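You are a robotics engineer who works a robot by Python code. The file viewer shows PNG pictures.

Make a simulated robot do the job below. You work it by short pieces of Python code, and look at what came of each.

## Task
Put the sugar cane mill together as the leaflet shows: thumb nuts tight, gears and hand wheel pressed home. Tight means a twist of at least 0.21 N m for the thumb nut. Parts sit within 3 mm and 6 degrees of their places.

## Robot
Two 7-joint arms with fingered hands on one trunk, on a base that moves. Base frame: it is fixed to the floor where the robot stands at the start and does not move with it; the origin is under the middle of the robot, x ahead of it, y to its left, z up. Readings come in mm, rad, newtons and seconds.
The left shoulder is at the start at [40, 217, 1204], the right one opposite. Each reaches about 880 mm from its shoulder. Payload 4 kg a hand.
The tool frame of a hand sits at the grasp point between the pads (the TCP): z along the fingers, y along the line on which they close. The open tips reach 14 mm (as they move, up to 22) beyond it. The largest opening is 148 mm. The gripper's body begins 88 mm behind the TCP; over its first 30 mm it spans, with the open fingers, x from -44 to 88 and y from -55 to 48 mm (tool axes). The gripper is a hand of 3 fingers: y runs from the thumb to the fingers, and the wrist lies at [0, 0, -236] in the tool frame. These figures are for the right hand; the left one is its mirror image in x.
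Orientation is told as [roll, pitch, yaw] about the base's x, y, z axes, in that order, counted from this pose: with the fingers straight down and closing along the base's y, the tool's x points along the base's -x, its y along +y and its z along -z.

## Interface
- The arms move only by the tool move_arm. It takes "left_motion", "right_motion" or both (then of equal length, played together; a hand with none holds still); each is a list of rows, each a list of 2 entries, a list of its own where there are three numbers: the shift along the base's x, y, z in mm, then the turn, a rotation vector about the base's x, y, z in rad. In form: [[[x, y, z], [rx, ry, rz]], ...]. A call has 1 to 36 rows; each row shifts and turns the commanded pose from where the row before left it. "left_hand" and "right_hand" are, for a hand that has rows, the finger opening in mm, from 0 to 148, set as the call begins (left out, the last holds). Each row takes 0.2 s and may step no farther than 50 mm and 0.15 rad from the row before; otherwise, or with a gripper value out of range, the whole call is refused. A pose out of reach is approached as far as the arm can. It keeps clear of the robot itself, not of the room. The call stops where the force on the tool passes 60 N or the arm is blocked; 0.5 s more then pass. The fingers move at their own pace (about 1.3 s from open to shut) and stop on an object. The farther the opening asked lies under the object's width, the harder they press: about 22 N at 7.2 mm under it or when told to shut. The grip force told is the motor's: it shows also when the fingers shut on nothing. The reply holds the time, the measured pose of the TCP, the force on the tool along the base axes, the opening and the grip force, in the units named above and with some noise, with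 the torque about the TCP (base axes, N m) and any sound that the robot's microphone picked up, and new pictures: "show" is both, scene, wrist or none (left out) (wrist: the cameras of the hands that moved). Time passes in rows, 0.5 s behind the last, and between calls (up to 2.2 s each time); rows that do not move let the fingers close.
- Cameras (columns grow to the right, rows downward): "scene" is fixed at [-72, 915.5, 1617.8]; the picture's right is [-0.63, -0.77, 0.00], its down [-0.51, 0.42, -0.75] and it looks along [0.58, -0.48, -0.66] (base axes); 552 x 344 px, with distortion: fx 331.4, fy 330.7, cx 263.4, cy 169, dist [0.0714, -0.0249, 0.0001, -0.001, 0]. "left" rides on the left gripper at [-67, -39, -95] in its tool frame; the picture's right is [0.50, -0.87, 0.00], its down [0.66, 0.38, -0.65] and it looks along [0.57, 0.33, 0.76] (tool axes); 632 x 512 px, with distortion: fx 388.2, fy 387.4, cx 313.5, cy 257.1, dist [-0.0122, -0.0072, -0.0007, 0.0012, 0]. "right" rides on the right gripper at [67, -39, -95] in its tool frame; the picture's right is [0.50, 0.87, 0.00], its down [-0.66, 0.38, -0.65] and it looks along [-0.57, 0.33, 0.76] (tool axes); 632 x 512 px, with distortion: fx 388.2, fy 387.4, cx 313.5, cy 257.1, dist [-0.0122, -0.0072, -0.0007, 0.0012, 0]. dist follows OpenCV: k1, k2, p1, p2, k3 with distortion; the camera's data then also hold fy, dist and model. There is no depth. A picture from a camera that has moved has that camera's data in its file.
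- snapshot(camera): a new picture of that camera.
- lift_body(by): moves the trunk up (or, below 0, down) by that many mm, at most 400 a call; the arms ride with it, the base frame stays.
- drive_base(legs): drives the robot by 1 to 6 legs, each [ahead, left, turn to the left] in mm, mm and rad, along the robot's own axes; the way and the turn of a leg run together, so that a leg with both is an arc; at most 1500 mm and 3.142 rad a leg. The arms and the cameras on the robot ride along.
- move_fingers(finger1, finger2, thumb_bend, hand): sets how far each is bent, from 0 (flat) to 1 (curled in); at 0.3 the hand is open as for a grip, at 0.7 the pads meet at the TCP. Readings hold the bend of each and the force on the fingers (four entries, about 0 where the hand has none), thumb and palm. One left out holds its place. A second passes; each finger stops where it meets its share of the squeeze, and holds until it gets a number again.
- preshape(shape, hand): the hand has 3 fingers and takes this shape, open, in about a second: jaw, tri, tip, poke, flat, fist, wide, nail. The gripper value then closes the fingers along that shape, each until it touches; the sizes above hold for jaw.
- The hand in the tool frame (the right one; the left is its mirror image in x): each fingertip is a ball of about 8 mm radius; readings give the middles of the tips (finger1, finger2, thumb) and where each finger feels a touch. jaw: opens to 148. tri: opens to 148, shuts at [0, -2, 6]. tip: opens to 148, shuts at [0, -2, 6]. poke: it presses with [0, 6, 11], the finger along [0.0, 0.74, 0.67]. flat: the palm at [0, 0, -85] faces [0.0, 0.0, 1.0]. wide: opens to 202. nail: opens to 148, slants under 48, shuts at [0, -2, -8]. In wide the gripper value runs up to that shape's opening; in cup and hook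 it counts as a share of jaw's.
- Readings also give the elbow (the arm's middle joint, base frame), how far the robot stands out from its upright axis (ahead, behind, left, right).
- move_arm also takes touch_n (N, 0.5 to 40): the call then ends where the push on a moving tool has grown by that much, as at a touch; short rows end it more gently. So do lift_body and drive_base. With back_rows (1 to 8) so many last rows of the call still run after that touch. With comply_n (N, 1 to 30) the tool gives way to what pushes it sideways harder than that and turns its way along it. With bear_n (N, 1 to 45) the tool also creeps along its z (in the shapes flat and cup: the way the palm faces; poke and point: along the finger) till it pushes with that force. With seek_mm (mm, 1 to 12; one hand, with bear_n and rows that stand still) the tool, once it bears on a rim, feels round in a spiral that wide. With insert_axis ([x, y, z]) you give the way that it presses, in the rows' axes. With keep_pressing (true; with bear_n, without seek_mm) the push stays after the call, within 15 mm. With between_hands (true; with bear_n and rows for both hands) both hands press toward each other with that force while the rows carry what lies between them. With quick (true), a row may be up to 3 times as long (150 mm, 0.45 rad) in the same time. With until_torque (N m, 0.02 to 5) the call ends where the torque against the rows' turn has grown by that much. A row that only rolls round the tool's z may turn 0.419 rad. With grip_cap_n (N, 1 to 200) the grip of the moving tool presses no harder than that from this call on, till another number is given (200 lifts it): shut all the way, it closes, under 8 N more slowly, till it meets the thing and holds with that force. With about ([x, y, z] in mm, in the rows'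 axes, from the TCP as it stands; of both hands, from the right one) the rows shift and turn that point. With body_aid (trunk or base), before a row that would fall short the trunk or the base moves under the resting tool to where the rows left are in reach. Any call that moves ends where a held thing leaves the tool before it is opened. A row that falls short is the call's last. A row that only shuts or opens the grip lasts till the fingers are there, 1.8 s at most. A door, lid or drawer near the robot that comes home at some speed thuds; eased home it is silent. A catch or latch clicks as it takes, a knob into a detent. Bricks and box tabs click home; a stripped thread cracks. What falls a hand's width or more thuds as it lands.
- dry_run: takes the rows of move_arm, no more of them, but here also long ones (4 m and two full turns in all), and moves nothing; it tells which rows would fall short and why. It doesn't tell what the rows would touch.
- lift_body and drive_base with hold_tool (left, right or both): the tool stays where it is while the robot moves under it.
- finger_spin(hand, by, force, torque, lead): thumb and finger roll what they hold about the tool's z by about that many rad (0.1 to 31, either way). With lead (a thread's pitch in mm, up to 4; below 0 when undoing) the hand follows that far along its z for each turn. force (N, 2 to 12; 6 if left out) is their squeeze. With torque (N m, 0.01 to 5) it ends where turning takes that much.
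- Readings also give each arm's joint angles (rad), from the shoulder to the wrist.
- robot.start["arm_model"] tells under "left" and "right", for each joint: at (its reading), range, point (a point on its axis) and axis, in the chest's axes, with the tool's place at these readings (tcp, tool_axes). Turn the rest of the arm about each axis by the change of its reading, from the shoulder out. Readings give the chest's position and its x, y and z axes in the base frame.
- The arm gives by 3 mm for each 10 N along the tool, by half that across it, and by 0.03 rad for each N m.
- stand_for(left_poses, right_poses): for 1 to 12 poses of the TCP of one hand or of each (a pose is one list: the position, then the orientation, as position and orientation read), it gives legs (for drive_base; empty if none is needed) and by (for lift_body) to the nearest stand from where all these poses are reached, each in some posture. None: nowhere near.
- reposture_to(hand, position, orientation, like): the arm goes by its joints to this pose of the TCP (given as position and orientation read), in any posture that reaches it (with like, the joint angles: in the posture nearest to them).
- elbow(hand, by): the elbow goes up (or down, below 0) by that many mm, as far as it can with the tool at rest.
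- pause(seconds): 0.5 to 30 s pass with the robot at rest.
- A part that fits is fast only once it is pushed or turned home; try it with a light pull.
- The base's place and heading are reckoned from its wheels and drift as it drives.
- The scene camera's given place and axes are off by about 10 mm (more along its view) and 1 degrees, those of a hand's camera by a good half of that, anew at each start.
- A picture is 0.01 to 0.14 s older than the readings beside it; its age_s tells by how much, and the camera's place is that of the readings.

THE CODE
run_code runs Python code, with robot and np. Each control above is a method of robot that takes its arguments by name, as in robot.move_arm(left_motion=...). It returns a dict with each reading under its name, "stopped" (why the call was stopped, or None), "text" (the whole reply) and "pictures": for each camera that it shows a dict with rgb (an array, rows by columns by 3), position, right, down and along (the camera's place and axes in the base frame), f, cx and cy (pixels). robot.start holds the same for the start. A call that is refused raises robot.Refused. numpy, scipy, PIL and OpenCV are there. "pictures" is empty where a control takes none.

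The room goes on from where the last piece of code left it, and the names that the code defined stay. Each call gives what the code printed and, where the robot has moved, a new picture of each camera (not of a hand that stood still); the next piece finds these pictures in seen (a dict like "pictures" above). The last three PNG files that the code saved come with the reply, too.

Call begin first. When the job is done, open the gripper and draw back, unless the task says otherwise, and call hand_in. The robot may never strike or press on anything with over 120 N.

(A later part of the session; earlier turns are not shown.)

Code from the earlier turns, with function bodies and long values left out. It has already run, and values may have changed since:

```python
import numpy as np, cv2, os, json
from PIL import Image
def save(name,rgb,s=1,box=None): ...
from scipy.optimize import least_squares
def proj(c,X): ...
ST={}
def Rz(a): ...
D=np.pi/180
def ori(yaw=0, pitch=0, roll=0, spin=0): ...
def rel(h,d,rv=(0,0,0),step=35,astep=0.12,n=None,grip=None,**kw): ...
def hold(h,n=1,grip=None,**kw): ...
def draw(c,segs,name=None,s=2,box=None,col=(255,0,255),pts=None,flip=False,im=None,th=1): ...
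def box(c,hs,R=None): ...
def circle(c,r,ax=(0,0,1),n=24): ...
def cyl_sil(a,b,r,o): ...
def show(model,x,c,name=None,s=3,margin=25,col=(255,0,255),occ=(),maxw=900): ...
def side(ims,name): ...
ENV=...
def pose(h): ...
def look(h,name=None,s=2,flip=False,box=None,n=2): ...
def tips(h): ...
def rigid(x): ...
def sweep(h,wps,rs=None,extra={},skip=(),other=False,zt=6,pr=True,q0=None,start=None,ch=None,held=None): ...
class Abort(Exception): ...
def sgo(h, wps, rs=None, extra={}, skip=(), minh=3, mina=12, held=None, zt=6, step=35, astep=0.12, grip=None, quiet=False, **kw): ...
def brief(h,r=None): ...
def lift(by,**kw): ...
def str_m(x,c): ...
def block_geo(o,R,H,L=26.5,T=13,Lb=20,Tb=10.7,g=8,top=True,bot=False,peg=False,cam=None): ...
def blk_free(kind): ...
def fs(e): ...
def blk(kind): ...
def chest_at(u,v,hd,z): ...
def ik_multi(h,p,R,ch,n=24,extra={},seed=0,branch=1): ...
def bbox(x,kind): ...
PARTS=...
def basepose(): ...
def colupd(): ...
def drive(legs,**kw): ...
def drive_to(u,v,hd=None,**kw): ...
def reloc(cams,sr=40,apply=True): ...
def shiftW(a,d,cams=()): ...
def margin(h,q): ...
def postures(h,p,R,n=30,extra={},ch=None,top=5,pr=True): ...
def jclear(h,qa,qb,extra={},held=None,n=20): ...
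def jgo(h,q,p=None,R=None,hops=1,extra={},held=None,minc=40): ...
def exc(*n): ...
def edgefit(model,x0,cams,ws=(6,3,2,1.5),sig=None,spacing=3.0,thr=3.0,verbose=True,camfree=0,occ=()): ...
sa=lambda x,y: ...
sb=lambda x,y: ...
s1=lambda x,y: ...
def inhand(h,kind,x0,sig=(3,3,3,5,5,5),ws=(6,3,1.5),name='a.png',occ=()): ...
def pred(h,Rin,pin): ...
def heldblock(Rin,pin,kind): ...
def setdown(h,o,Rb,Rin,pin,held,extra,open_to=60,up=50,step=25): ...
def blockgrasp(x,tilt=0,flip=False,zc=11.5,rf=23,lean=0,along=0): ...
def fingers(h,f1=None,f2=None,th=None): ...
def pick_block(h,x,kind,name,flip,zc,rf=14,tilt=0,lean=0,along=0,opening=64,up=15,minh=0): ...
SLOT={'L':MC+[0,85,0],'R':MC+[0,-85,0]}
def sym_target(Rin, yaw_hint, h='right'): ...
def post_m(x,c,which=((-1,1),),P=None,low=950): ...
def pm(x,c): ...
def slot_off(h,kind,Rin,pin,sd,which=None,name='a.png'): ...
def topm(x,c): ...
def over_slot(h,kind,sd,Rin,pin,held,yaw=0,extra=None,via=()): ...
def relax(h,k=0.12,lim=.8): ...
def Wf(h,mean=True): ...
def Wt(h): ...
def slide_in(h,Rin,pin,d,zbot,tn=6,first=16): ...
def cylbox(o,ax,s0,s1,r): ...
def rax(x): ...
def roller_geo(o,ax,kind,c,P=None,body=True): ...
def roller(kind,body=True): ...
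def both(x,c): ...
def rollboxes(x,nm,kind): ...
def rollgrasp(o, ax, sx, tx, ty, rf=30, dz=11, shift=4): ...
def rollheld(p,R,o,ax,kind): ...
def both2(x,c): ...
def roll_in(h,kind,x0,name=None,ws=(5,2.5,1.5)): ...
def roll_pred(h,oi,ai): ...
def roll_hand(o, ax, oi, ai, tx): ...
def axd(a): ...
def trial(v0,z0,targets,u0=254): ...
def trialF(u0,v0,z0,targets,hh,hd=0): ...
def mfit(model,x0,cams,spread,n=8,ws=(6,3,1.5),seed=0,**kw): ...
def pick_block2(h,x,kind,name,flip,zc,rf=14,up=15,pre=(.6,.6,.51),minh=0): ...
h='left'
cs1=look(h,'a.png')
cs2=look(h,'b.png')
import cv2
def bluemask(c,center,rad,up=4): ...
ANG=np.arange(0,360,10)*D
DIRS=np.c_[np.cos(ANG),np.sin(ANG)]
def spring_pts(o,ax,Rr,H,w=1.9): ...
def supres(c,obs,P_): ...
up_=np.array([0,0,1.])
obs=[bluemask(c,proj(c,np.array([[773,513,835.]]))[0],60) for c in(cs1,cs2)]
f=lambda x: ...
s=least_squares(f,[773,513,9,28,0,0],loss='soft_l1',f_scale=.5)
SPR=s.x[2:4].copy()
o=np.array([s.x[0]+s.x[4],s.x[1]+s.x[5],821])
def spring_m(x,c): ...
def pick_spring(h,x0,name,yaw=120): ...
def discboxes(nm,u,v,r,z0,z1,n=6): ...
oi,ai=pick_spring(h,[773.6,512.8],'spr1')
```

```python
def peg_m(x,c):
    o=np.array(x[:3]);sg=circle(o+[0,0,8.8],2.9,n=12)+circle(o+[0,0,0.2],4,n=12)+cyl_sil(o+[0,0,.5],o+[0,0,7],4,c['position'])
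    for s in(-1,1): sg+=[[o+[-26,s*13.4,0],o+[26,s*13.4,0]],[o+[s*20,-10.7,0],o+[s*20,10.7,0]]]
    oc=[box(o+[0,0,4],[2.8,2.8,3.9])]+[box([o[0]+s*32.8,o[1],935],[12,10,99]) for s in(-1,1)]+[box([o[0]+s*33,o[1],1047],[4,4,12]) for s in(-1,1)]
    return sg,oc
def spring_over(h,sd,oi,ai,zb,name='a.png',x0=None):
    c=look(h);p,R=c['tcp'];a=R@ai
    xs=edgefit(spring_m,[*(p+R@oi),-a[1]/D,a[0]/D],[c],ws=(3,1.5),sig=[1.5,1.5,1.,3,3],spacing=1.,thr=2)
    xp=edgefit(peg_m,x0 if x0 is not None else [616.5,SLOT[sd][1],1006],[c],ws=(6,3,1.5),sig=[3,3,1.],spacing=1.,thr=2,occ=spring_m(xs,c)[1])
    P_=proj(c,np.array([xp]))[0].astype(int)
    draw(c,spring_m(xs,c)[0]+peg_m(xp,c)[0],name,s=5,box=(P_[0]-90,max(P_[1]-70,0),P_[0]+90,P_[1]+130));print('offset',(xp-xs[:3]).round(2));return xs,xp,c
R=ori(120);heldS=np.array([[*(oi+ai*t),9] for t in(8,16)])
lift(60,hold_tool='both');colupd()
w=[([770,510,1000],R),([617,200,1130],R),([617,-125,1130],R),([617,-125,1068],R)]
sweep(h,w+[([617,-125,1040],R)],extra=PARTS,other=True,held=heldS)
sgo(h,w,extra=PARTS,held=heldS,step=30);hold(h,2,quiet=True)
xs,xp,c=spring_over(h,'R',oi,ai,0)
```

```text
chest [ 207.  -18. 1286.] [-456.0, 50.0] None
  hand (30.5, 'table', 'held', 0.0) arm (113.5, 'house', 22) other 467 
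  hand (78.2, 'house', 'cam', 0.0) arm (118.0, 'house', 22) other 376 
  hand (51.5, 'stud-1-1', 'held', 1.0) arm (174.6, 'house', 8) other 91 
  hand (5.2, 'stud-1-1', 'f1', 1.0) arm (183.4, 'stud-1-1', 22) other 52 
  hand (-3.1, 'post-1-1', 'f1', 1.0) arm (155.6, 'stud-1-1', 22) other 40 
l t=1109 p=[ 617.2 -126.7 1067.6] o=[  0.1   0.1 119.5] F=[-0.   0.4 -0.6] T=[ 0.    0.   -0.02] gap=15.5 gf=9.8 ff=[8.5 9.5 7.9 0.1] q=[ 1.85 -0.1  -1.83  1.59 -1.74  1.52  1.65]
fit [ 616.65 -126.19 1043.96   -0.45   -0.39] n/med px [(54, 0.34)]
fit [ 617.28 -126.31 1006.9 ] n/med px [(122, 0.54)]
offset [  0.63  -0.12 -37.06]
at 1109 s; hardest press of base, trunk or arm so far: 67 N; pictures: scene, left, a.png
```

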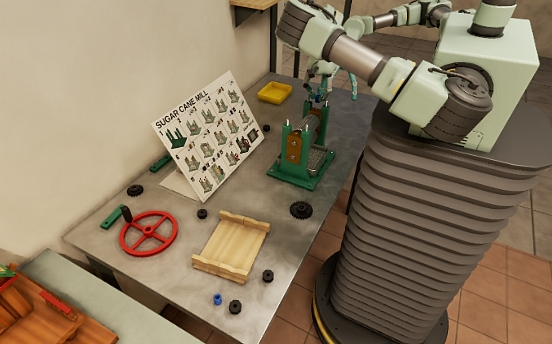

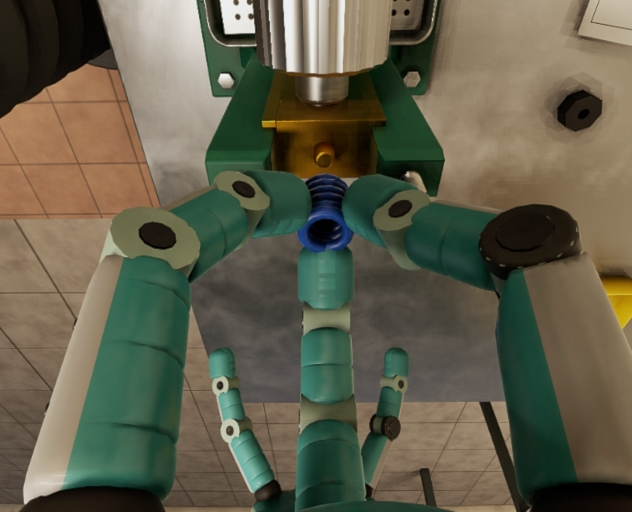

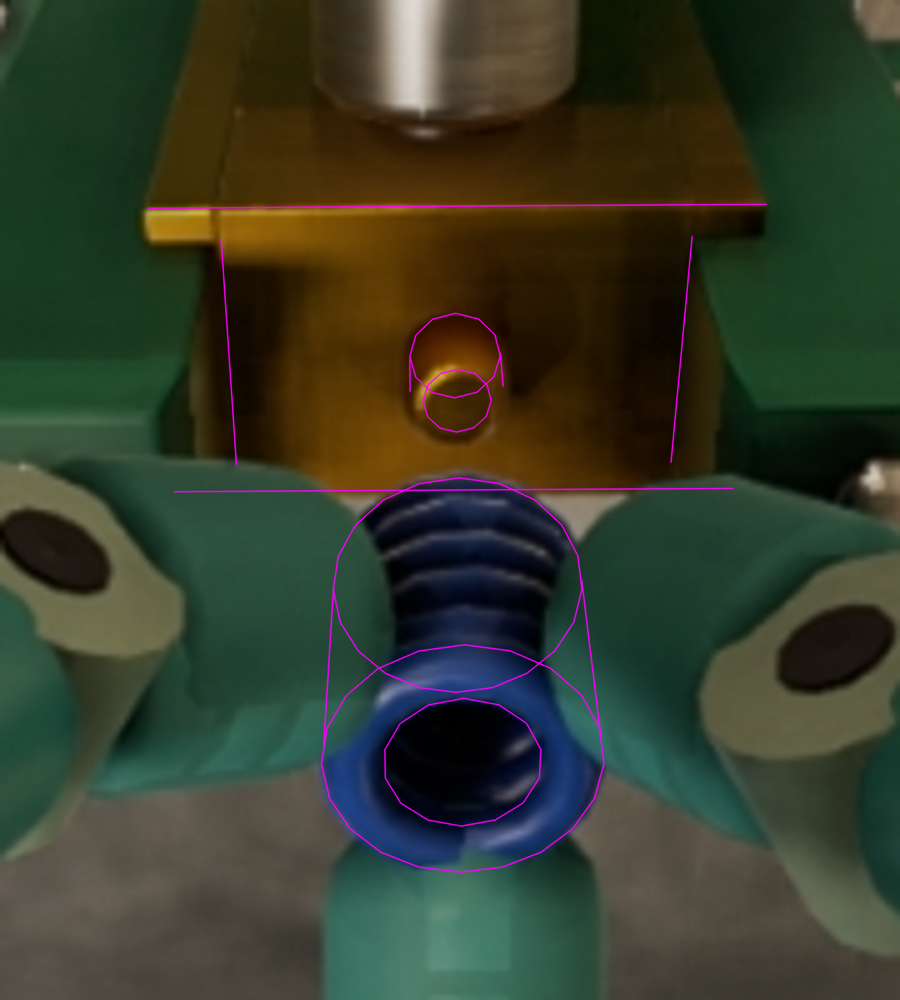

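```python
rel(h,[.6,0,-12],step=4,quiet=True)
r=rel(h,[0,0,-22],step=1.5,touch_n=3);hold(h,2);tips(h)
p,R=pose(h);print('spring bottom',p+R@oi)
c=look('right');P_=proj(c,np.array([[617,-125,1020.]]))[0].astype(int);save('b.png',c['rgb'][::-1,::-1],7,(632-P_[0]-60,512-P_[1]-50,632-P_[0]+60,512-P_[1]+50))
```

```text
l t=1114 p=[ 617.5 -126.9 1040.3] o=[  0.1   0.1 119.5] F=[-1.   1.   1.3] T=[0.08 0.   0.07] gap=15.5 gf=10.0 ff=[11.2 10.1 12.7  0.1] q=[ 1.8  -0.11 -1.86  1.58 -1.77  1.49  1.67]
  STOPPED: stopped in row 13 (left hand): the force on the tool changed by as much as was asked; the commanded pose now l
l t=1114 p=[ 617.5 -126.9 1040.3] o=[  0.1   0.1 119.5] F=[-2.2  2.1  0.4] T=[ 0.01  0.03 -0.01] gap=15.6 gf=10.1 ff=[11.9 10.4 12.6  0. ] q=[ 1.8  -0.11 -1.86  1.58 -1.77  1.49  1.67]
  tips r [15.4 14.5 14.1] z [4.7 6.1 5.3] bend [0.66, 0.67, 0.66] {'left_touch': [[-9.7, 7.2, 6.1], [8.2, 4.8, 5.7], [1.4, -11.6, 6.0]]}
spring bottom [ 616.927 -125.929 1015.914]
at 1114 s; hardest press of base, trunk or arm so far: 67 N; pictures: scene, left, b.png
```

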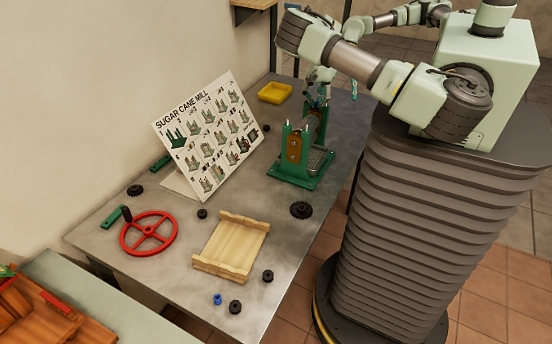

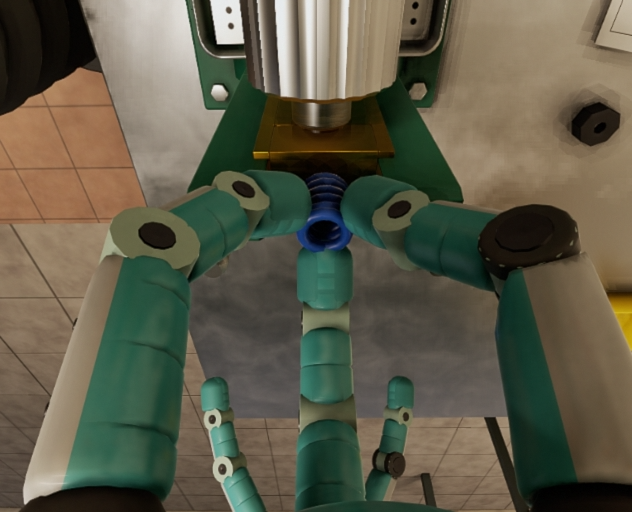

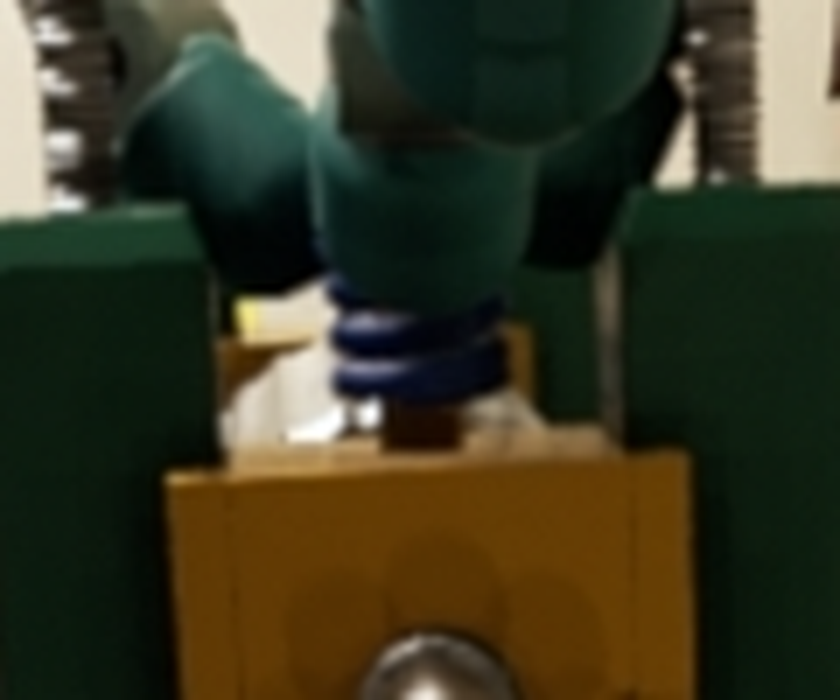

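```python
hold(h,3,25);tips(h)
r=rel(h,[0,0,35],step=5,quiet=True);hold(h,1)
c=look('right');save('b.png',c['rgb'][::-1,::-1],7,(632-P_[0]-60,512-P_[1]-50,632-P_[0]+60,512-P_[1]+50))
```

```text
l t=1116 p=[ 617.4 -127.1 1041.1] o=[  0.2   0.1 119.4] F=[-3.2 -1.7  3.5] T=[ 0.02  0.03 -0.03] gap=23.4 gf=0.0 ff=[4.8 0.  8.3 0.1] q=[ 1.8  -0.11 -1.86  1.58 -1.77  1.49  1.67]
  tips r [16.6 19.3 15.5] z [4.9 5.7 4.6] bend [0.66, 0.64, 0.64] {'left_touch': [[-19.0, 14.0, 8.5], None, [5.2, -22.6, 7.1]]}
l t=1118 p=[ 617.6 -126.9 1076.3] o=[  0.1   0.1 119.5] F=[-0.3  1.7  0.7] T=[ 0.02  0.01 -0.02] gap=24.8 gf=0.0 ff=[0.  0.  0.1 0. ] q=[ 1.86 -0.1  -1.82  1.58 -1.73  1.54  1.63]
at 1118 s; hardest press of base, trunk or arm so far: 67 N; pictures: scene, left, b.png
```

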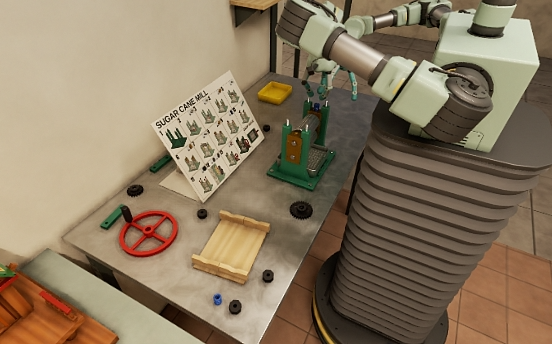

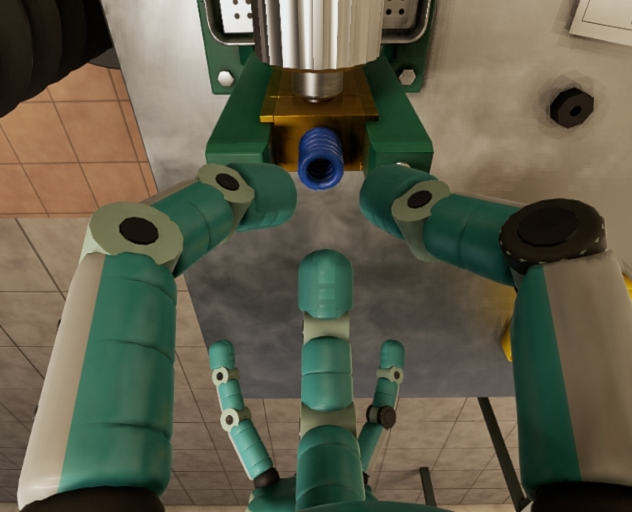

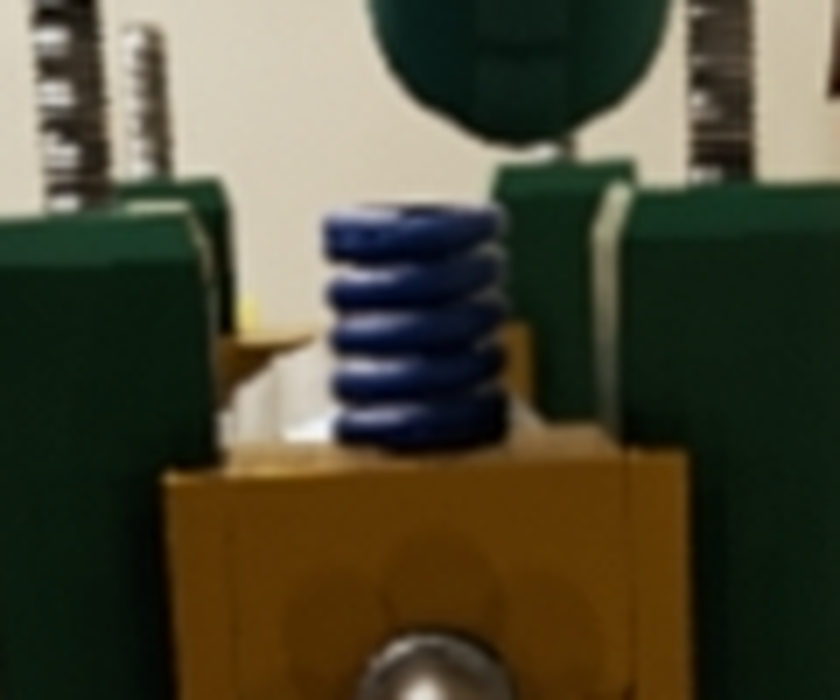

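```python
ENV['sprR']=box([617.4,-125,1020],[9,9,13.5]);del ENV['pegR']
R=ori(120);w=[([617,-125,1130],R),([617,200,1130],R),([590,550,1000],R),([586,555,900],R)]
sweep(h,w+[([586,555,848],R)],rs=(25,25,25),extra=exc('spr2'),other=True);print(sweep.q)
sgo(h,w,extra=PARTS,quiet=True)
def pick_spring(h,x0,name,yaw=120,dz=27):
    R=ori(yaw);sgo(h,[([x0[0],x0[1],880],R)],grip=44,extra=PARTS,quiet=True);hold(h,1,quiet=True)
    c=look(h);x=edgefit(spring_m,[*x0,821,0,0],[c],ws=(10,5,2.5,1.5),sig=[3,3,1,.01,.01],spacing=1.2,thr=2);im=show(spring_m,x,c,s=4,maxw=450)
    if edgefit.stat[0][1]>.5 or edgefit.stat[0][0]<80: Image.fromarray(im).save('a.png');raise Abort('poor fit')
    hold(h,1,34,quiet=True)
    r=sgo(h,[([x[0],x[1],862],R),([x[0],x[1],x[2]+dz],R)],extra=exc(name),step=5,touch_n=3,quiet=True,minh=1)
    hold(h,1,0,quiet=True,grip_cap_n=10);hold(h,3);tips(h)
    rel(h,[0,0,30],step=5,quiet=True);hold(h,2);tips(h)
    c=look(h);p,R=c['tcp'];x=edgefit(spring_m,[p[0],p[1],p[2]-dz+1,0,0],[c],ws=(6,3,1.5),sig=[2,2,2,4,4],spacing=1.,thr=2)
    side([im,show(spring_m,x,c,s=4,maxw=450)],'a.png');PARTS.pop(name,None)
    o,Rs=rigid(np.r_[x,0]);print('in hand',(R.T@(o-p)).round(1),(R.T@Rs[:,2]).round(3));return R.T@(o-p),R.T@Rs[:,2]
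oi,ai=pick_spring(h,[586,555],'spr2',dz=26.8)
```

```text
hand (5.5, 'stud1-1', 'th', 0.0) arm (191.7, 'stud-1-1', 22) other 47 
  hand (55.9, 'stud-11', 'f1', 0.47) arm (178.5, 'house', 8) other 86 
  hand (38.2, 'house', 'cam', 1.0) arm (58.7, 'house', 9) other 371 
  hand (33.2, 'house', 'cam', 1.0) arm (58.7, 'house', 9) other 516 
  hand (0.6, 'nut3', 'f1', 1.0) arm (62.3, 'house', 9) other 513 
[ 1.553  1.202 -2.308  1.347 -1.628  0.977  0.296]
fit [586.29 558.28 822.19   0.     0.  ] n/med px [(110, 0.45)]
l t=1140 p=[586.3 558.1 848.9] o=[  0.1   0.1 120.4] F=[ 1.4 -0.3  0.3] T=[ 0.01 -0.01  0.01] gap=17.5 gf=10.2 ff=[7.9 8.6 8.8 0. ] q=[ 1.46  1.24 -2.14  1.37 -1.74  1.06  0.31]
  tips r [14.8 12.  15.5] z [4.7 4.9 4.8] bend [0.67, 0.68, 0.65] {'left_touch': [[-9.9, 2.6, 4.5], [7.4, 3.5, 5.0], [2.2, -10.8, 5.3]]}
l t=1142 p=[586.2 558.4 879. ] o=[  0.1   0.1 120.4] F=[-0.6  0.  -0.1] T=[ 0.03 -0.02  0.  ] gap=17.1 gf=9.7 ff=[7.7 8.3 9.2 0.1] q=[ 1.55  1.29 -2.13  1.43 -1.8   1.16  0.3 ]
  tips r [14.8 13.2 15.5] z [4.7 5.  4.8] bend [0.67, 0.67, 0.65] {'left_touch': [[-9.6, 3.1, 4.5], [8.4, 2.5, 4.9], [1.1, -10.9, 4.5]]}
fit [586.09 557.96 852.98  -0.7    0.89] n/med px [(42, 0.43)]
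in hand [ 0.1  0.3 26.1] [-0.003 -0.018 -1.   ]
at 1142 s; hardest press of base, trunk or arm so far: 67 N; pictures: scene, left, a.png
```

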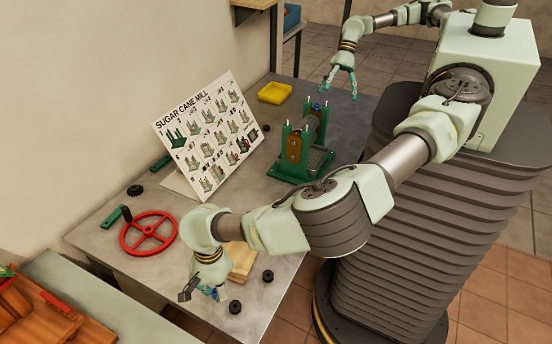

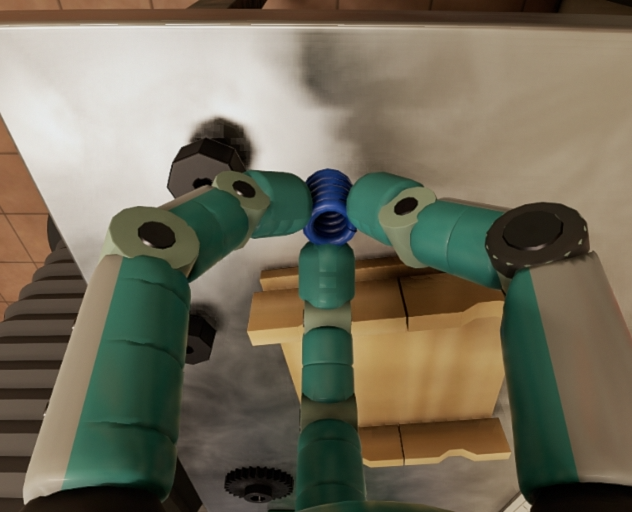

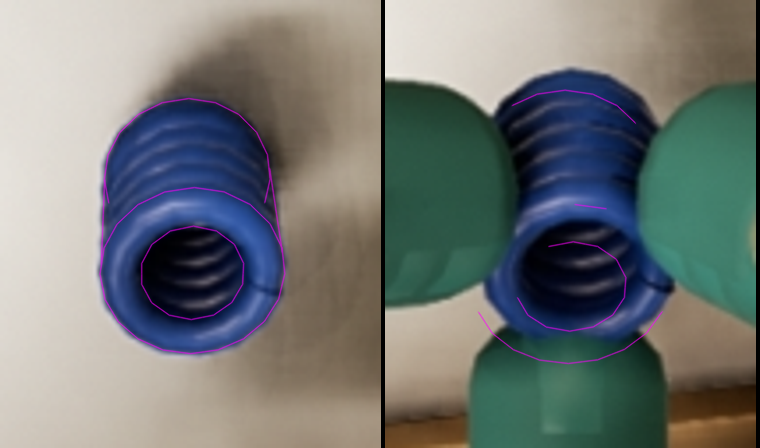

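```python
c=look(h);p,R=c['tcp']
x=mfit(spring_m,[*(p+R@[-1.2,-1.5,26]),0,0],[c],[1,1,1,3,3],n=12,ws=(6,3,1.5),sig=[2,2,2,5,5],spacing=1.,thr=2)
show(spring_m,x,c,'a.png',s=7);o,Rs=rigid(np.r_[x,0]);oi,ai=R.T@(o-p),R.T@Rs[:,2];print(oi,ai,oi+ai*23)
```

```text
102 [587.18 560.65 853.26   2.1   -1.19] [(54, 0.28)]
  93 [587.11 560.43 852.88   2.02  -0.57] [(53, 0.32)]
  93 [587.22 560.53 852.97   2.53  -2.24] [(52, 0.31)]
[-1.629 -2.036 25.807] [ 0.021  0.038 -0.999] [-1.142 -1.17   2.829]
at 1142 s; hardest press of base, trunk or arm so far: 67 N; pictures: a.png
```

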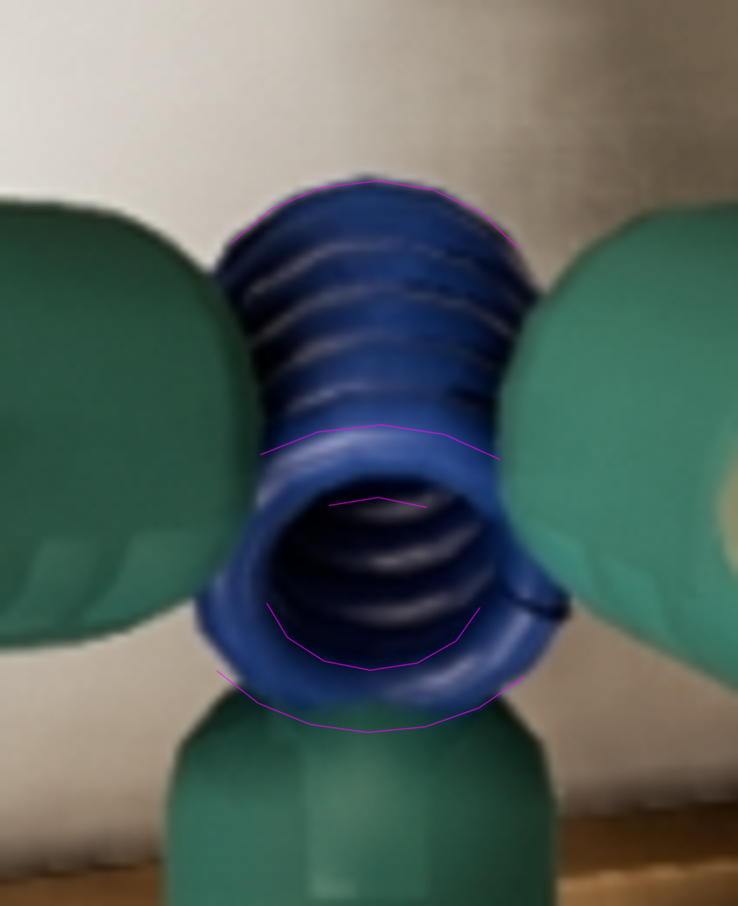

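```python
r=rel(h,[0,0,-24],step=6,quiet=True);r=rel(h,[0,0,-10],step=1.2,touch_n=2.0)
hold(h,3,34,quiet=True);rel(h,[0,0,20],step=6,quiet=True)
PARTS['spr2']=box([586.5,559,834],[9,9,13])
oi,ai=pick_spring(h,[586.5,559],'spr2',dz=25.5)
```

```text
l t=1146 p=[586.6 558.  848.3] o=[  0.1   0.1 120.4] F=[-0.3  0.5  1.2] T=[ 0.01  0.01 -0.02] gap=16.7 gf=9.6 ff=[8.1 7.9 9.6 0. ] q=[ 1.45  1.24 -2.12  1.37 -1.75  1.07  0.3 ]
  STOPPED: stopped in row 9 (left hand): the force on the tool changed by as much as was asked; the commanded pose now li
fit [588.17 559.09 822.18   0.     0.  ] n/med px [(111, 0.47)]
l t=1155 p=[588.3 558.9 847.7] o=[ -0.3   0.  119.9] F=[-1.1 -0.9  0.1] T=[-0.01  0.    0.  ] gap=14.2 gf=10.3 ff=[7.5 9.5 8.4 0. ] q=[ 1.43  1.24 -2.1   1.36 -1.76  1.06  0.3 ]
  tips r [14.  17.7 10.7] z [5.  5.6 5.1] bend [0.67, 0.65, 0.67] {'left_touch': [[-8.3, 6.3, 5.0], [10.1, 6.3, 5.4], [1.2, -6.2, 5.2]]}
l t=1157 p=[588.2 558.5 877.4] o=[ -0.3   0.  119.9] F=[ 0.3 -1.2 -0.6] T=[-0.03 -0.03 -0.02] gap=13.1 gf=10.0 ff=[7.9 9.9 7.8 0.1] q=[ 1.52  1.29 -2.1   1.43 -1.82  1.16  0.29]
  tips r [14.7 17.7 10.7] z [4.4 5.6 5.1] bend [0.67, 0.65, 0.68] {'left_touch': [[-6.7, 7.7, 4.4], [10.1, 5.3, 5.2], [1.1, -5.5, 5.7]]}
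fit [588.51 557.62 852.96  -2.9   -0.99] n/med px [(34, 0.85)]
in hand [ 0.8  0.3 24.5] [-0.052 -0.015 -0.999]
at 1157 s; hardest press of base, trunk or arm so far: 67 N; pictures: scene, left, a.png
```

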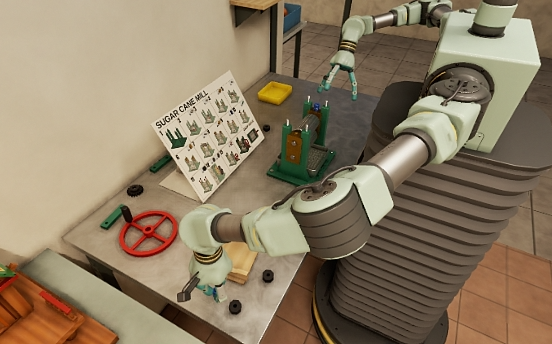

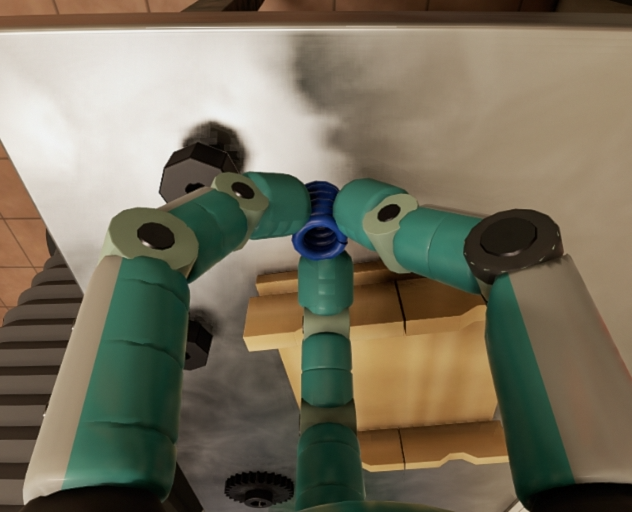

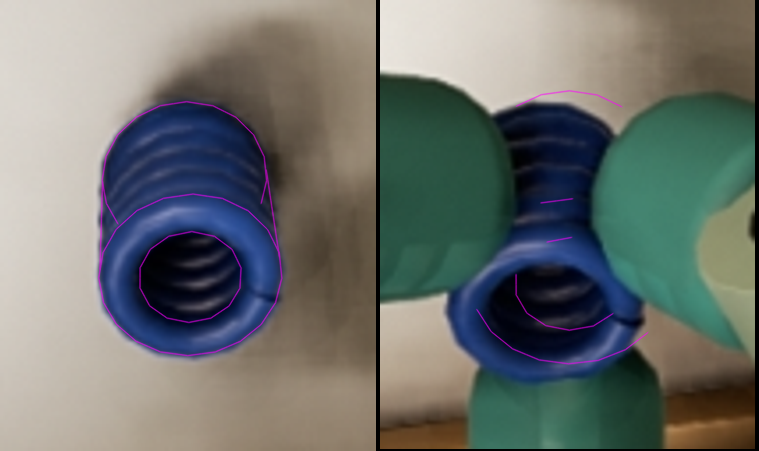

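```python
def tipcentre(h):
    t=np.array(ST[h+'_fingertips'])[:,:2];A=2*(t[1:]-t[0]);b=(t[1:]**2).sum(1)-(t[0]**2).sum();return np.linalg.solve(A,b)
tc=tipcentre(h);print(tc)
c=look(h);p,R=c['tcp']
x=mfit(spring_m,[*(p+R@[tc[0]-1,tc[1],24.5]),0,0],[c],[.8,.8,.8,2,2],n=12,ws=(5,3,1.5),sig=[2,2,2,5,5],spacing=1.,thr=2)
show(spring_m,x,c,'a.png',s=7);o,Rs=rigid(np.r_[x,0]);oi,ai=R.T@(o-p),R.T@Rs[:,2];print(oi,ai,oi+ai*23)
```

```text
[1.673 3.728]
  86 [585.47 558.01 854.33   4.32   1.54] [(51, 0.34)]
  84 [586.06 557.38 853.52   4.12  -0.68] [(57, 0.43)]
  84 [585.74 557.36 853.42   4.36   0.56] [(51, 0.36)]
[-1.007  2.747 23.11 ] [ 0.079  0.01  -0.997] [0.803 2.976 0.183]
at 1157 s; hardest press of base, trunk or arm so far: 67 N; pictures: a.png
```

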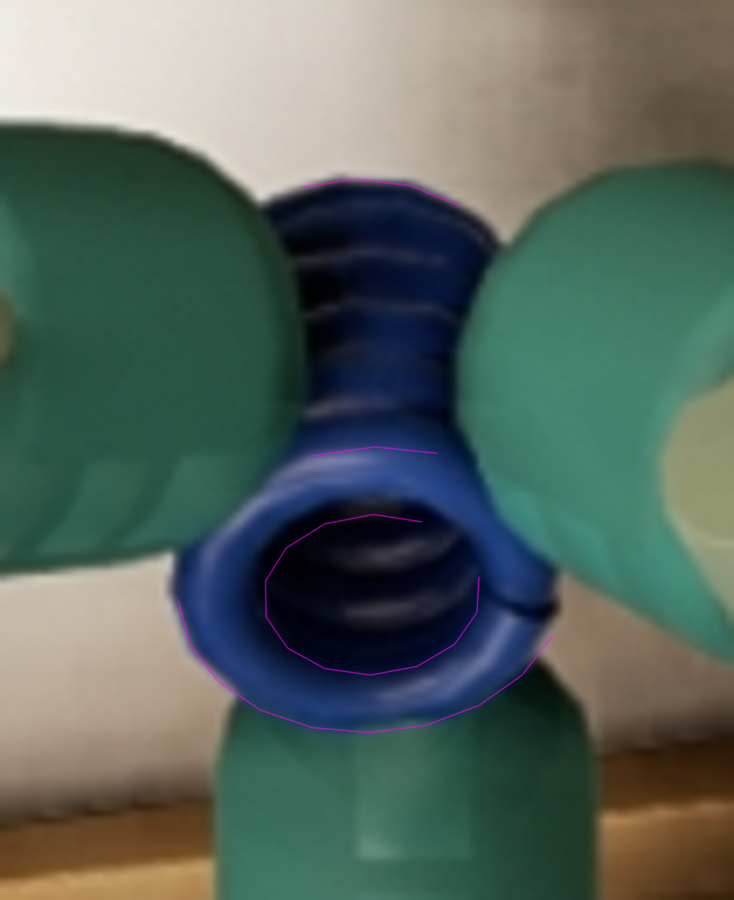

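```python
r=rel(h,[0,0,-24],step=6,quiet=True);r=rel(h,[0,0,-10],step=1.2,touch_n=2.0)
hold(h,3,34,quiet=True);p,R=pose(h);rel(h,[0,0,25],step=6,quiet=True);hold(h,1,44,quiet=True);hold(h,1,quiet=True)
c=look(h);x=edgefit(spring_m,[*(p+R@[0,3,0])[:2],822,0,0],[c],ws=(10,5,2.5,1.5),sig=[3,3,1,.01,.01],spacing=1.2,thr=2);im=show(spring_m,x,c,s=4,maxw=450)
fingers(h,.6,.6,.6)
tg=np.array([x[0],x[1],847.6])-R@[-.6,0,0]
r=sgo(h,[(tg+[0,0,14],ori(120)),(tg,ori(120))],extra=exc('spr2'),step=5,touch_n=3,quiet=True,minh=0)
fingers(h,.635,.635,.635);fingers(h,.66,.66,.66);brief(h)
r=rel(h,[0,0,-3],step=.8,touch_n=3.0)
rel(h,[0,0,30],step=5,quiet=True);hold(h,2);tips(h);tc=tipcentre(h);print(tc)
c=look(h);p,R=c['tcp']
x=mfit(spring_m,[*(p+R@[tc[0]-1,tc[1],24.5]),0,0],[c],[.8,.8,.8,2,2],n=8,ws=(5,3,1.5),sig=[2,2,2,5,5],spacing=1.,thr=2)
side([im,show(spring_m,x,c,s=5)],'a.png');o,Rs=rigid(np.r_[x,0]);oi,ai=R.T@(o-p),R.T@Rs[:,2];print(oi,ai,oi+ai*23)
```

```text
l t=1161 p=[588.7 558.7 845.5] o=[ -0.2   0.  119.9] F=[ 0.1 -0.  -0.6] T=[ 0.01 -0.02  0.03] gap=14.4 gf=10.2 ff=[ 9.  11.   6.9  0.1] q=[ 1.42  1.24 -2.08  1.36 -1.76  1.07  0.3 ]
  STOPPED: stopped in row 9 (left hand): the force on the tool changed by as much as was asked; the commanded pose now li
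fit [586.54 556.41 823.05   0.     0.  ] n/med px [(108, 0.38)]
  tips r [26.8 27.1 26.8] z [5.9 6.  5.3] bend [0.6, 0.6, 0.6] {}
  tips r [20.8 21.6 20.9] z [5.7 5.7 6.5] bend [0.63, 0.63, 0.63] {}
  tips r [16.5 16.2 15.3] z [7.4 6.4 5.6] bend [0.66, 0.65, 0.66] {'left_touch': [[-8.9, 5.4, 7.2], [8.6, 5.0, 6.9], [0.9, -9.2, 6.2]]}
l t=1170 p=[586.8 555.9 847.4] o=[ -0.3   0.  119.9] F=[0.  0.  0.2] T=[ 0.04 -0.02 -0.02] gap=11.9 gf=3.5 ff=[2.8 2.5 1.8 0. ] q=[ 1.42  1.25 -2.07  1.38 -1.78  1.08  0.31]
l t=1171 p=[586.7 555.9 844.8] o=[ -0.3   0.  119.9] F=[0.5 1.1 2.6] T=[-0.03  0.    0.03] gap=11.1 gf=4.3 ff=[2.9 2.8 2.3 0. ] q=[ 1.41  1.25 -2.07  1.37 -1.78  1.07  0.31]
l t=1173 p=[586.6 556.  874.5] o=[  0.3   0.  120. ] F=[-0.6  0.5  0.3] T=[-0.    0.02  0.01] gap=11.2 gf=3.2 ff=[2.3 2.6 1.7 0. ] q=[ 1.48  1.28 -2.06  1.42 -1.82  1.17  0.29]
  tips r [15.9 16.9 14.7] z [5.9 6.7 5.6] bend [0.66, 0.65, 0.66] {'left_touch': [[-7.3, 6.5, 6.3], [9.2, 4.5, 5.6], [2.1, -8.3, 5.6]]}
[0.579 1.142]
  81 [586.45 555.02 849.79  -0.37  -1.2 ] [(65, 0.55)]
  81 [586.6  554.68 849.47  -1.6   -1.67] [(59, 0.48)]
  77 [586.11 555.25 850.2   -0.72   0.36] [(67, 0.62)]
[ 0.771  0.707 24.66 ] [-0.017  0.02  -1.   ] [0.38  1.162 1.668]
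at 1173 s; hardest press of base, trunk or arm so far: 67 N; pictures: scene, left, a.png
```

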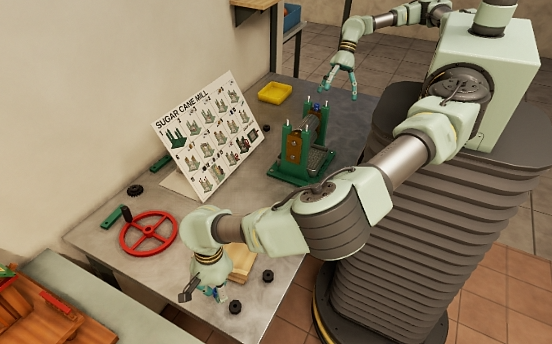

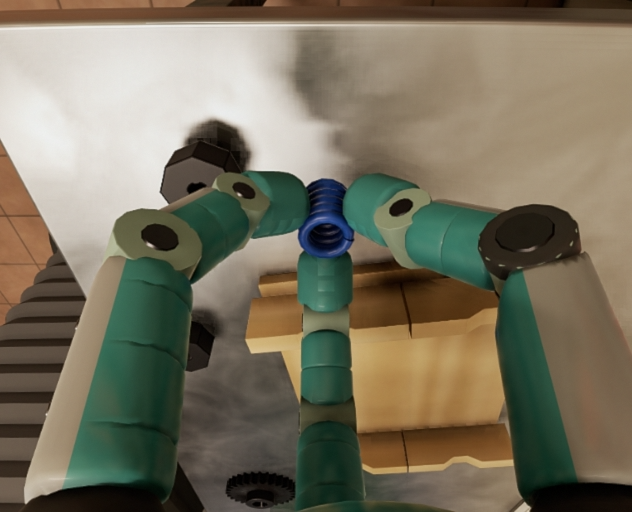

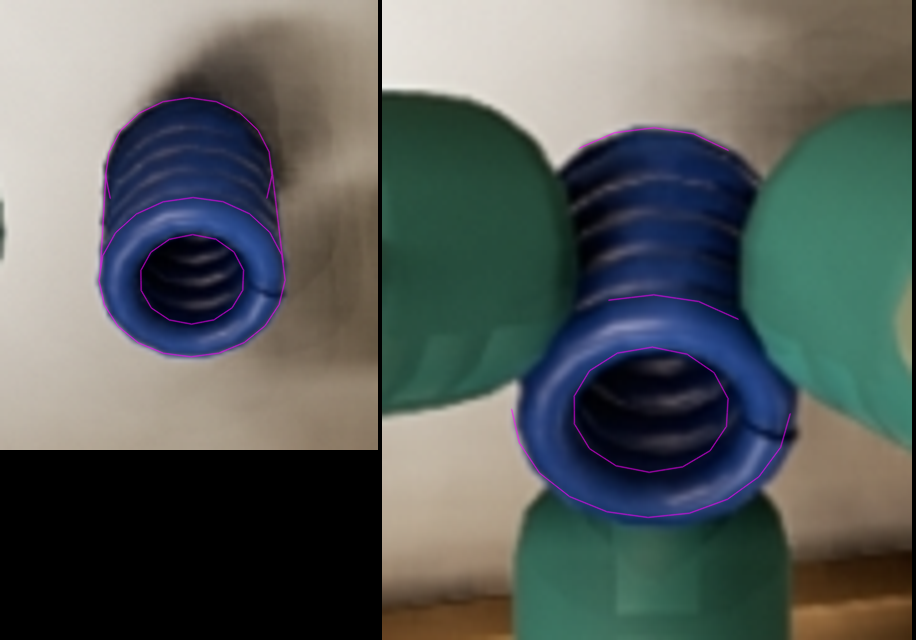

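```python
fingers(h,.668,.668,.668);brief(h)
R=ori(120);heldS=np.array([[*(oi+ai*t),9] for t in(8,16)])
w=[([590,540,1000],R),([617,200,1130],R),([617,44.5,1130],R),([617,44.5,1062],R)]
sgo(h,w,extra=PARTS,held=heldS,step=25);hold(h,2,quiet=True)
xs,xp,c=spring_over(h,'L',oi,ai,0)
```

```text
tips r [16.3 14.  16.6] z [6.1 4.9 7.3] bend [0.66, 0.67, 0.66] {'left_touch': [[-8.4, 2.9, 5.6], [6.9, 2.5, 5.6], [0.0, -11.2, 5.9]]}
l t=1174 p=[586.8 556.1 874.4] o=[  0.3   0.  120. ] F=[-0.  -0.3  0.1] T=[-0.04 -0.   -0.01] gap=14.2 gf=2.6 ff=[1.1 2.  2.  0.1] q=[ 1.48  1.28 -2.06  1.42 -1.82  1.17  0.29]
  hand (25.4, 'nut3', 'f1', 0.0) arm (58.2, 'house', 9) other 515 
  hand (48.2, 'house', 'cam', 0.0) arm (58.7, 'house', 9) other 378 
  hand (51.3, 'stud-11', 'held', 1.0) arm (168.3, 'house', 8) other 234 
  hand (1.2, 'stud-11', 'f1', 1.0) arm (177.4, 'stud-11', 22) other 210 
every row is in reach
Traceback (most recent call last):
  File "code201", line 4, in <module>
    sgo(h,w,extra=PARTS,held=heldS,step=25);hold(h,2,quiet=True)
    ~~~^^^^^^^^^^^^^^^^^^^^^^^^^^^^^^^^^^^^
  File "code70", line 50, in sgo
    sweep(h,wps,rs,extra,skip,True,zt,held=held);print(t);raise Abort('path not clear')
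                                                          ^^^^^^^^^^^^^^^^^^^^^^^^^^^^^
Abort: path not clear
at 1174 s; hardest press of base, trunk or arm so far: 67 N; pictures: scene
```

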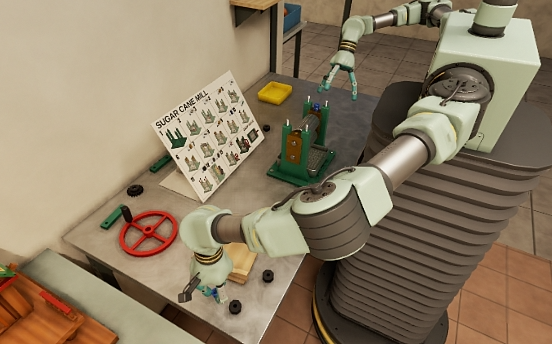

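```python
def spring_in(h,name='b.png'):
    hold(h,2,quiet=True);tips(h);tc=tipcentre(h);c=look(h);p,R=c['tcp']
    x=mfit(spring_m,[*(p+R@[tc[0]-1,tc[1],24]),0,0],[c],[.8,.8,.8,2,2],n=8,ws=(5,3,1.5),sig=[2,2,2,5,5],spacing=1.,thr=2)
    show(spring_m,x,c,name,s=5);o,Rs=rigid(np.r_[x,0]);oi,ai=R.T@(o-p),R.T@Rs[:,2];print(tc,oi,ai,oi+ai*23);return oi,ai
oi,ai=spring_in(h);brief(h)
```

```text
tips r [16.3 14.  16.6] z [6.1 4.9 7.3] bend [0.66, 0.67, 0.66] {'left_touch': [[-9.0, 2.5, 5.8], [6.3, 2.9, 6.0], [0.5, -10.8, 6.0]]}
  85 [585.88 560.05 849.33   1.85   4.27] [(51, 0.35)]
  73 [586.95 559.28 850.35   3.38  -3.69] [(51, 0.45)]
  69 [585.15 558.56 849.94   1.23   3.32] [(47, 0.43)]
[-1.36  -1.001] [-3.867 -1.313 25.116] [ 0.064 -0.043 -0.997] [-2.393 -2.313  2.185]
l t=1174 p=[586.8 556.1 874.4] o=[  0.3   0.  120. ] F=[ 0.3 -0.  -1. ] T=[0.02 0.   0.03] gap=14.2 gf=2.7 ff=[1.3 2.  2.1 0. ] q=[ 1.48  1.28 -2.06  1.42 -1.82  1.17  0.29]
at 1174 s; hardest press of base, trunk or arm so far: 67 N; pictures: scene, b.png
```

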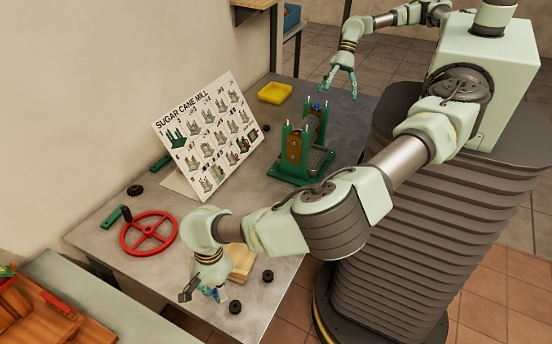

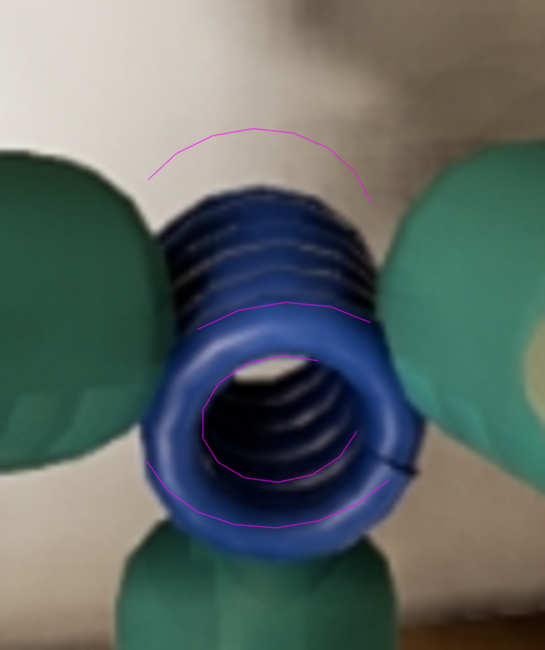

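```python
r=rel(h,[0,0,-22],step=6,quiet=True);r=rel(h,[0,0,-10],step=1.0,touch_n=2.0)
fingers(h,.6,.6,.6);p,R=pose(h);rel(h,[0,0,28],step=6,quiet=True);fingers(h,.57,.57,.57)
c=look(h);x=mfit(spring_m,[*p[:2],822,0,0],[c],[2,2,0,0,0],n=6,ws=(10,5,2.5,1.5),sig=[3,3,1,.01,.01],spacing=1.2,thr=2);im=show(spring_m,x,c,'a.png',s=4,maxw=450)
```

```text
l t=1178 p=[586.7 556.  846.2] o=[  0.3   0.  120. ] F=[ 1.   0.  -0.1] T=[-0.01  0.04  0.  ] gap=14.1 gf=2.4 ff=[1.4 1.9 2.1 0. ] q=[ 1.4   1.25 -2.05  1.37 -1.78  1.09  0.3 ]
  STOPPED: stopped in row 10 (left hand): the force on the tool changed by as much as was asked; the commanded pose now l
  tips r [25.7 24.3 27.3] z [4.9 5.  6.2] bend [0.61, 0.62, 0.6] {}
  tips r [33.9 33.4 34.1] z [5.8 5.7 6.2] bend [0.56, 0.56, 0.56] {}
  162 [587.97 557.5  823.2    0.     0.  ] [(110, 0.43)]
  159 [587.96 557.51 823.23   0.     0.  ] [(110, 0.44)]
  152 [587.98 557.48 823.2    0.     0.  ] [(111, 0.48)]
at 1182 s; hardest press of base, trunk or arm so far: 67 N; pictures: scene, left, a.png
```

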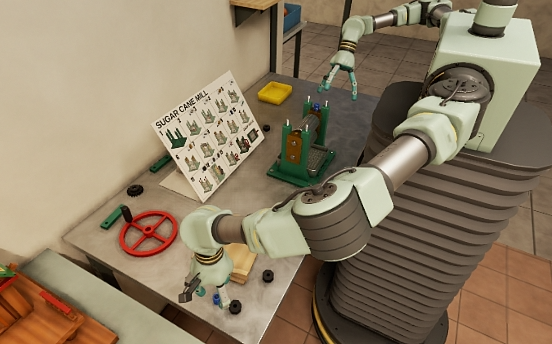

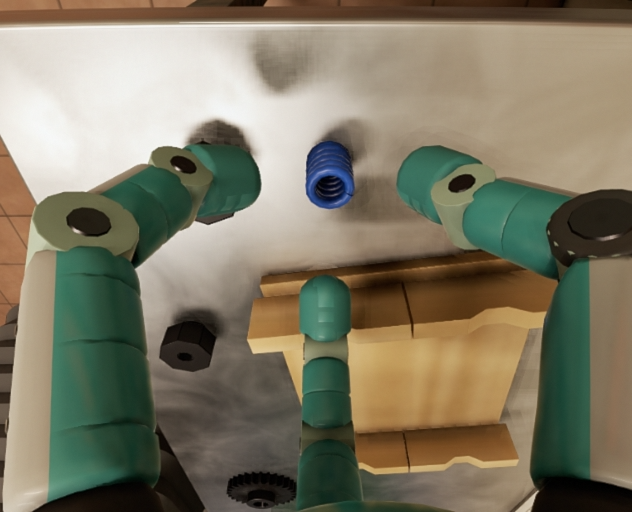

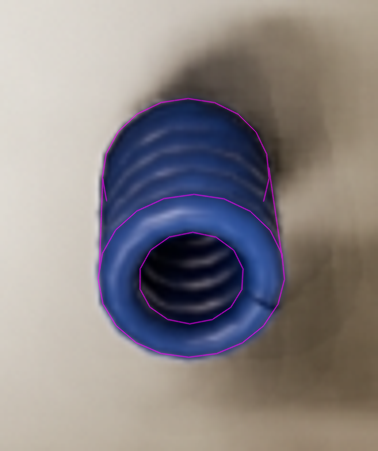

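```python
fingers(h,.6,.6,.6);R=ori(120)
tg=np.array([x[0],x[1],848.3])-R@[-.2,.5,0]
r=sgo(h,[(tg+[0,0,14],R),(tg,R)],extra=exc('spr2'),step=5,touch_n=3,quiet=True,minh=0)
fingers(h,.638,.638,.638);fingers(h,.666,.666,.666);brief(h)
r=rel(h,[0,0,-2],step=.7,touch_n=2.0)
rel(h,[0,0,30],step=5,quiet=True);oi,ai=spring_in(h);brief(h)
```

```text
tips r [26.7 26.1 26.4] z [5.7 5.8 5.4] bend [0.6, 0.6, 0.6] {}
  tips r [21.1 21.5 21.5] z [6.2 5.8 5.4] bend [0.63, 0.63, 0.63] {}
  tips r [14.6 15.7 15.1] z [7.8 5.7 6.1] bend [0.65, 0.66, 0.66] {'left_touch': [[-9.5, 3.9, 7.3], [7.6, 4.2, 7.0], [-0.2, -10.3, 5.6]]}
l t=1187 p=[588.4 557.5 848.3] o=[ -0.2   0.1 119.9] F=[ 0.3  0.2 -0.7] T=[ 0.01 -0.01 -0.01] gap=12.8 gf=3.7 ff=[2.3 2.8 2.5 0.1] q=[ 1.4   1.25 -2.04  1.37 -1.79  1.09  0.3 ]
l t=1188 p=[588.5 557.5 847.4] o=[ -0.1   0.1 119.9] F=[-0.4  0.1 -0.5] T=[ 0.01 -0.   -0.02] gap=13.0 gf=2.1 ff=[1.3 0.4 1.6 0.1] q=[ 1.39  1.25 -2.04  1.37 -1.78  1.09  0.3 ]
  STOPPED: stopped in row 3 (left hand): the force on the tool changed by as much as was asked; the commanded pose now li
  tips r [15.8 16.1 16.2] z [5.2 5.9 7.2] bend [0.66, 0.65, 0.67] {'left_touch': [[-9.1, 2.7, 6.4], [9.0, 3.0, 5.9], [0.6, -9.0, 5.5]]}
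  108 [587.88 558.01 854.81  -2.77  -0.86] [(57, 0.28)]
  105 [587.55 557.71 853.54   1.09   3.32] [(61, 0.33)]
  105 [587.65 557.81 853.77   0.81   3.08] [(62, 0.34)]
[ 0.15  -0.167] [-0.969  0.218 23.389] [-0.05  -0.013 -0.999] [-2.112 -0.092  0.419]
l t=1190 p=[588.5 557.2 878.2] o=[ -0.2   0.1 119.9] F=[ 0.2  0.3 -0.6] T=[-0.01  0.   -0.01] gap=12.1 gf=2.2 ff=[2.  1.1 2.4 0. ] q=[ 1.47  1.29 -2.03  1.43 -1.84  1.19  0.29]
at 1190 s; hardest press of base, trunk or arm so far: 67 N; pictures: scene, left, b.png
```

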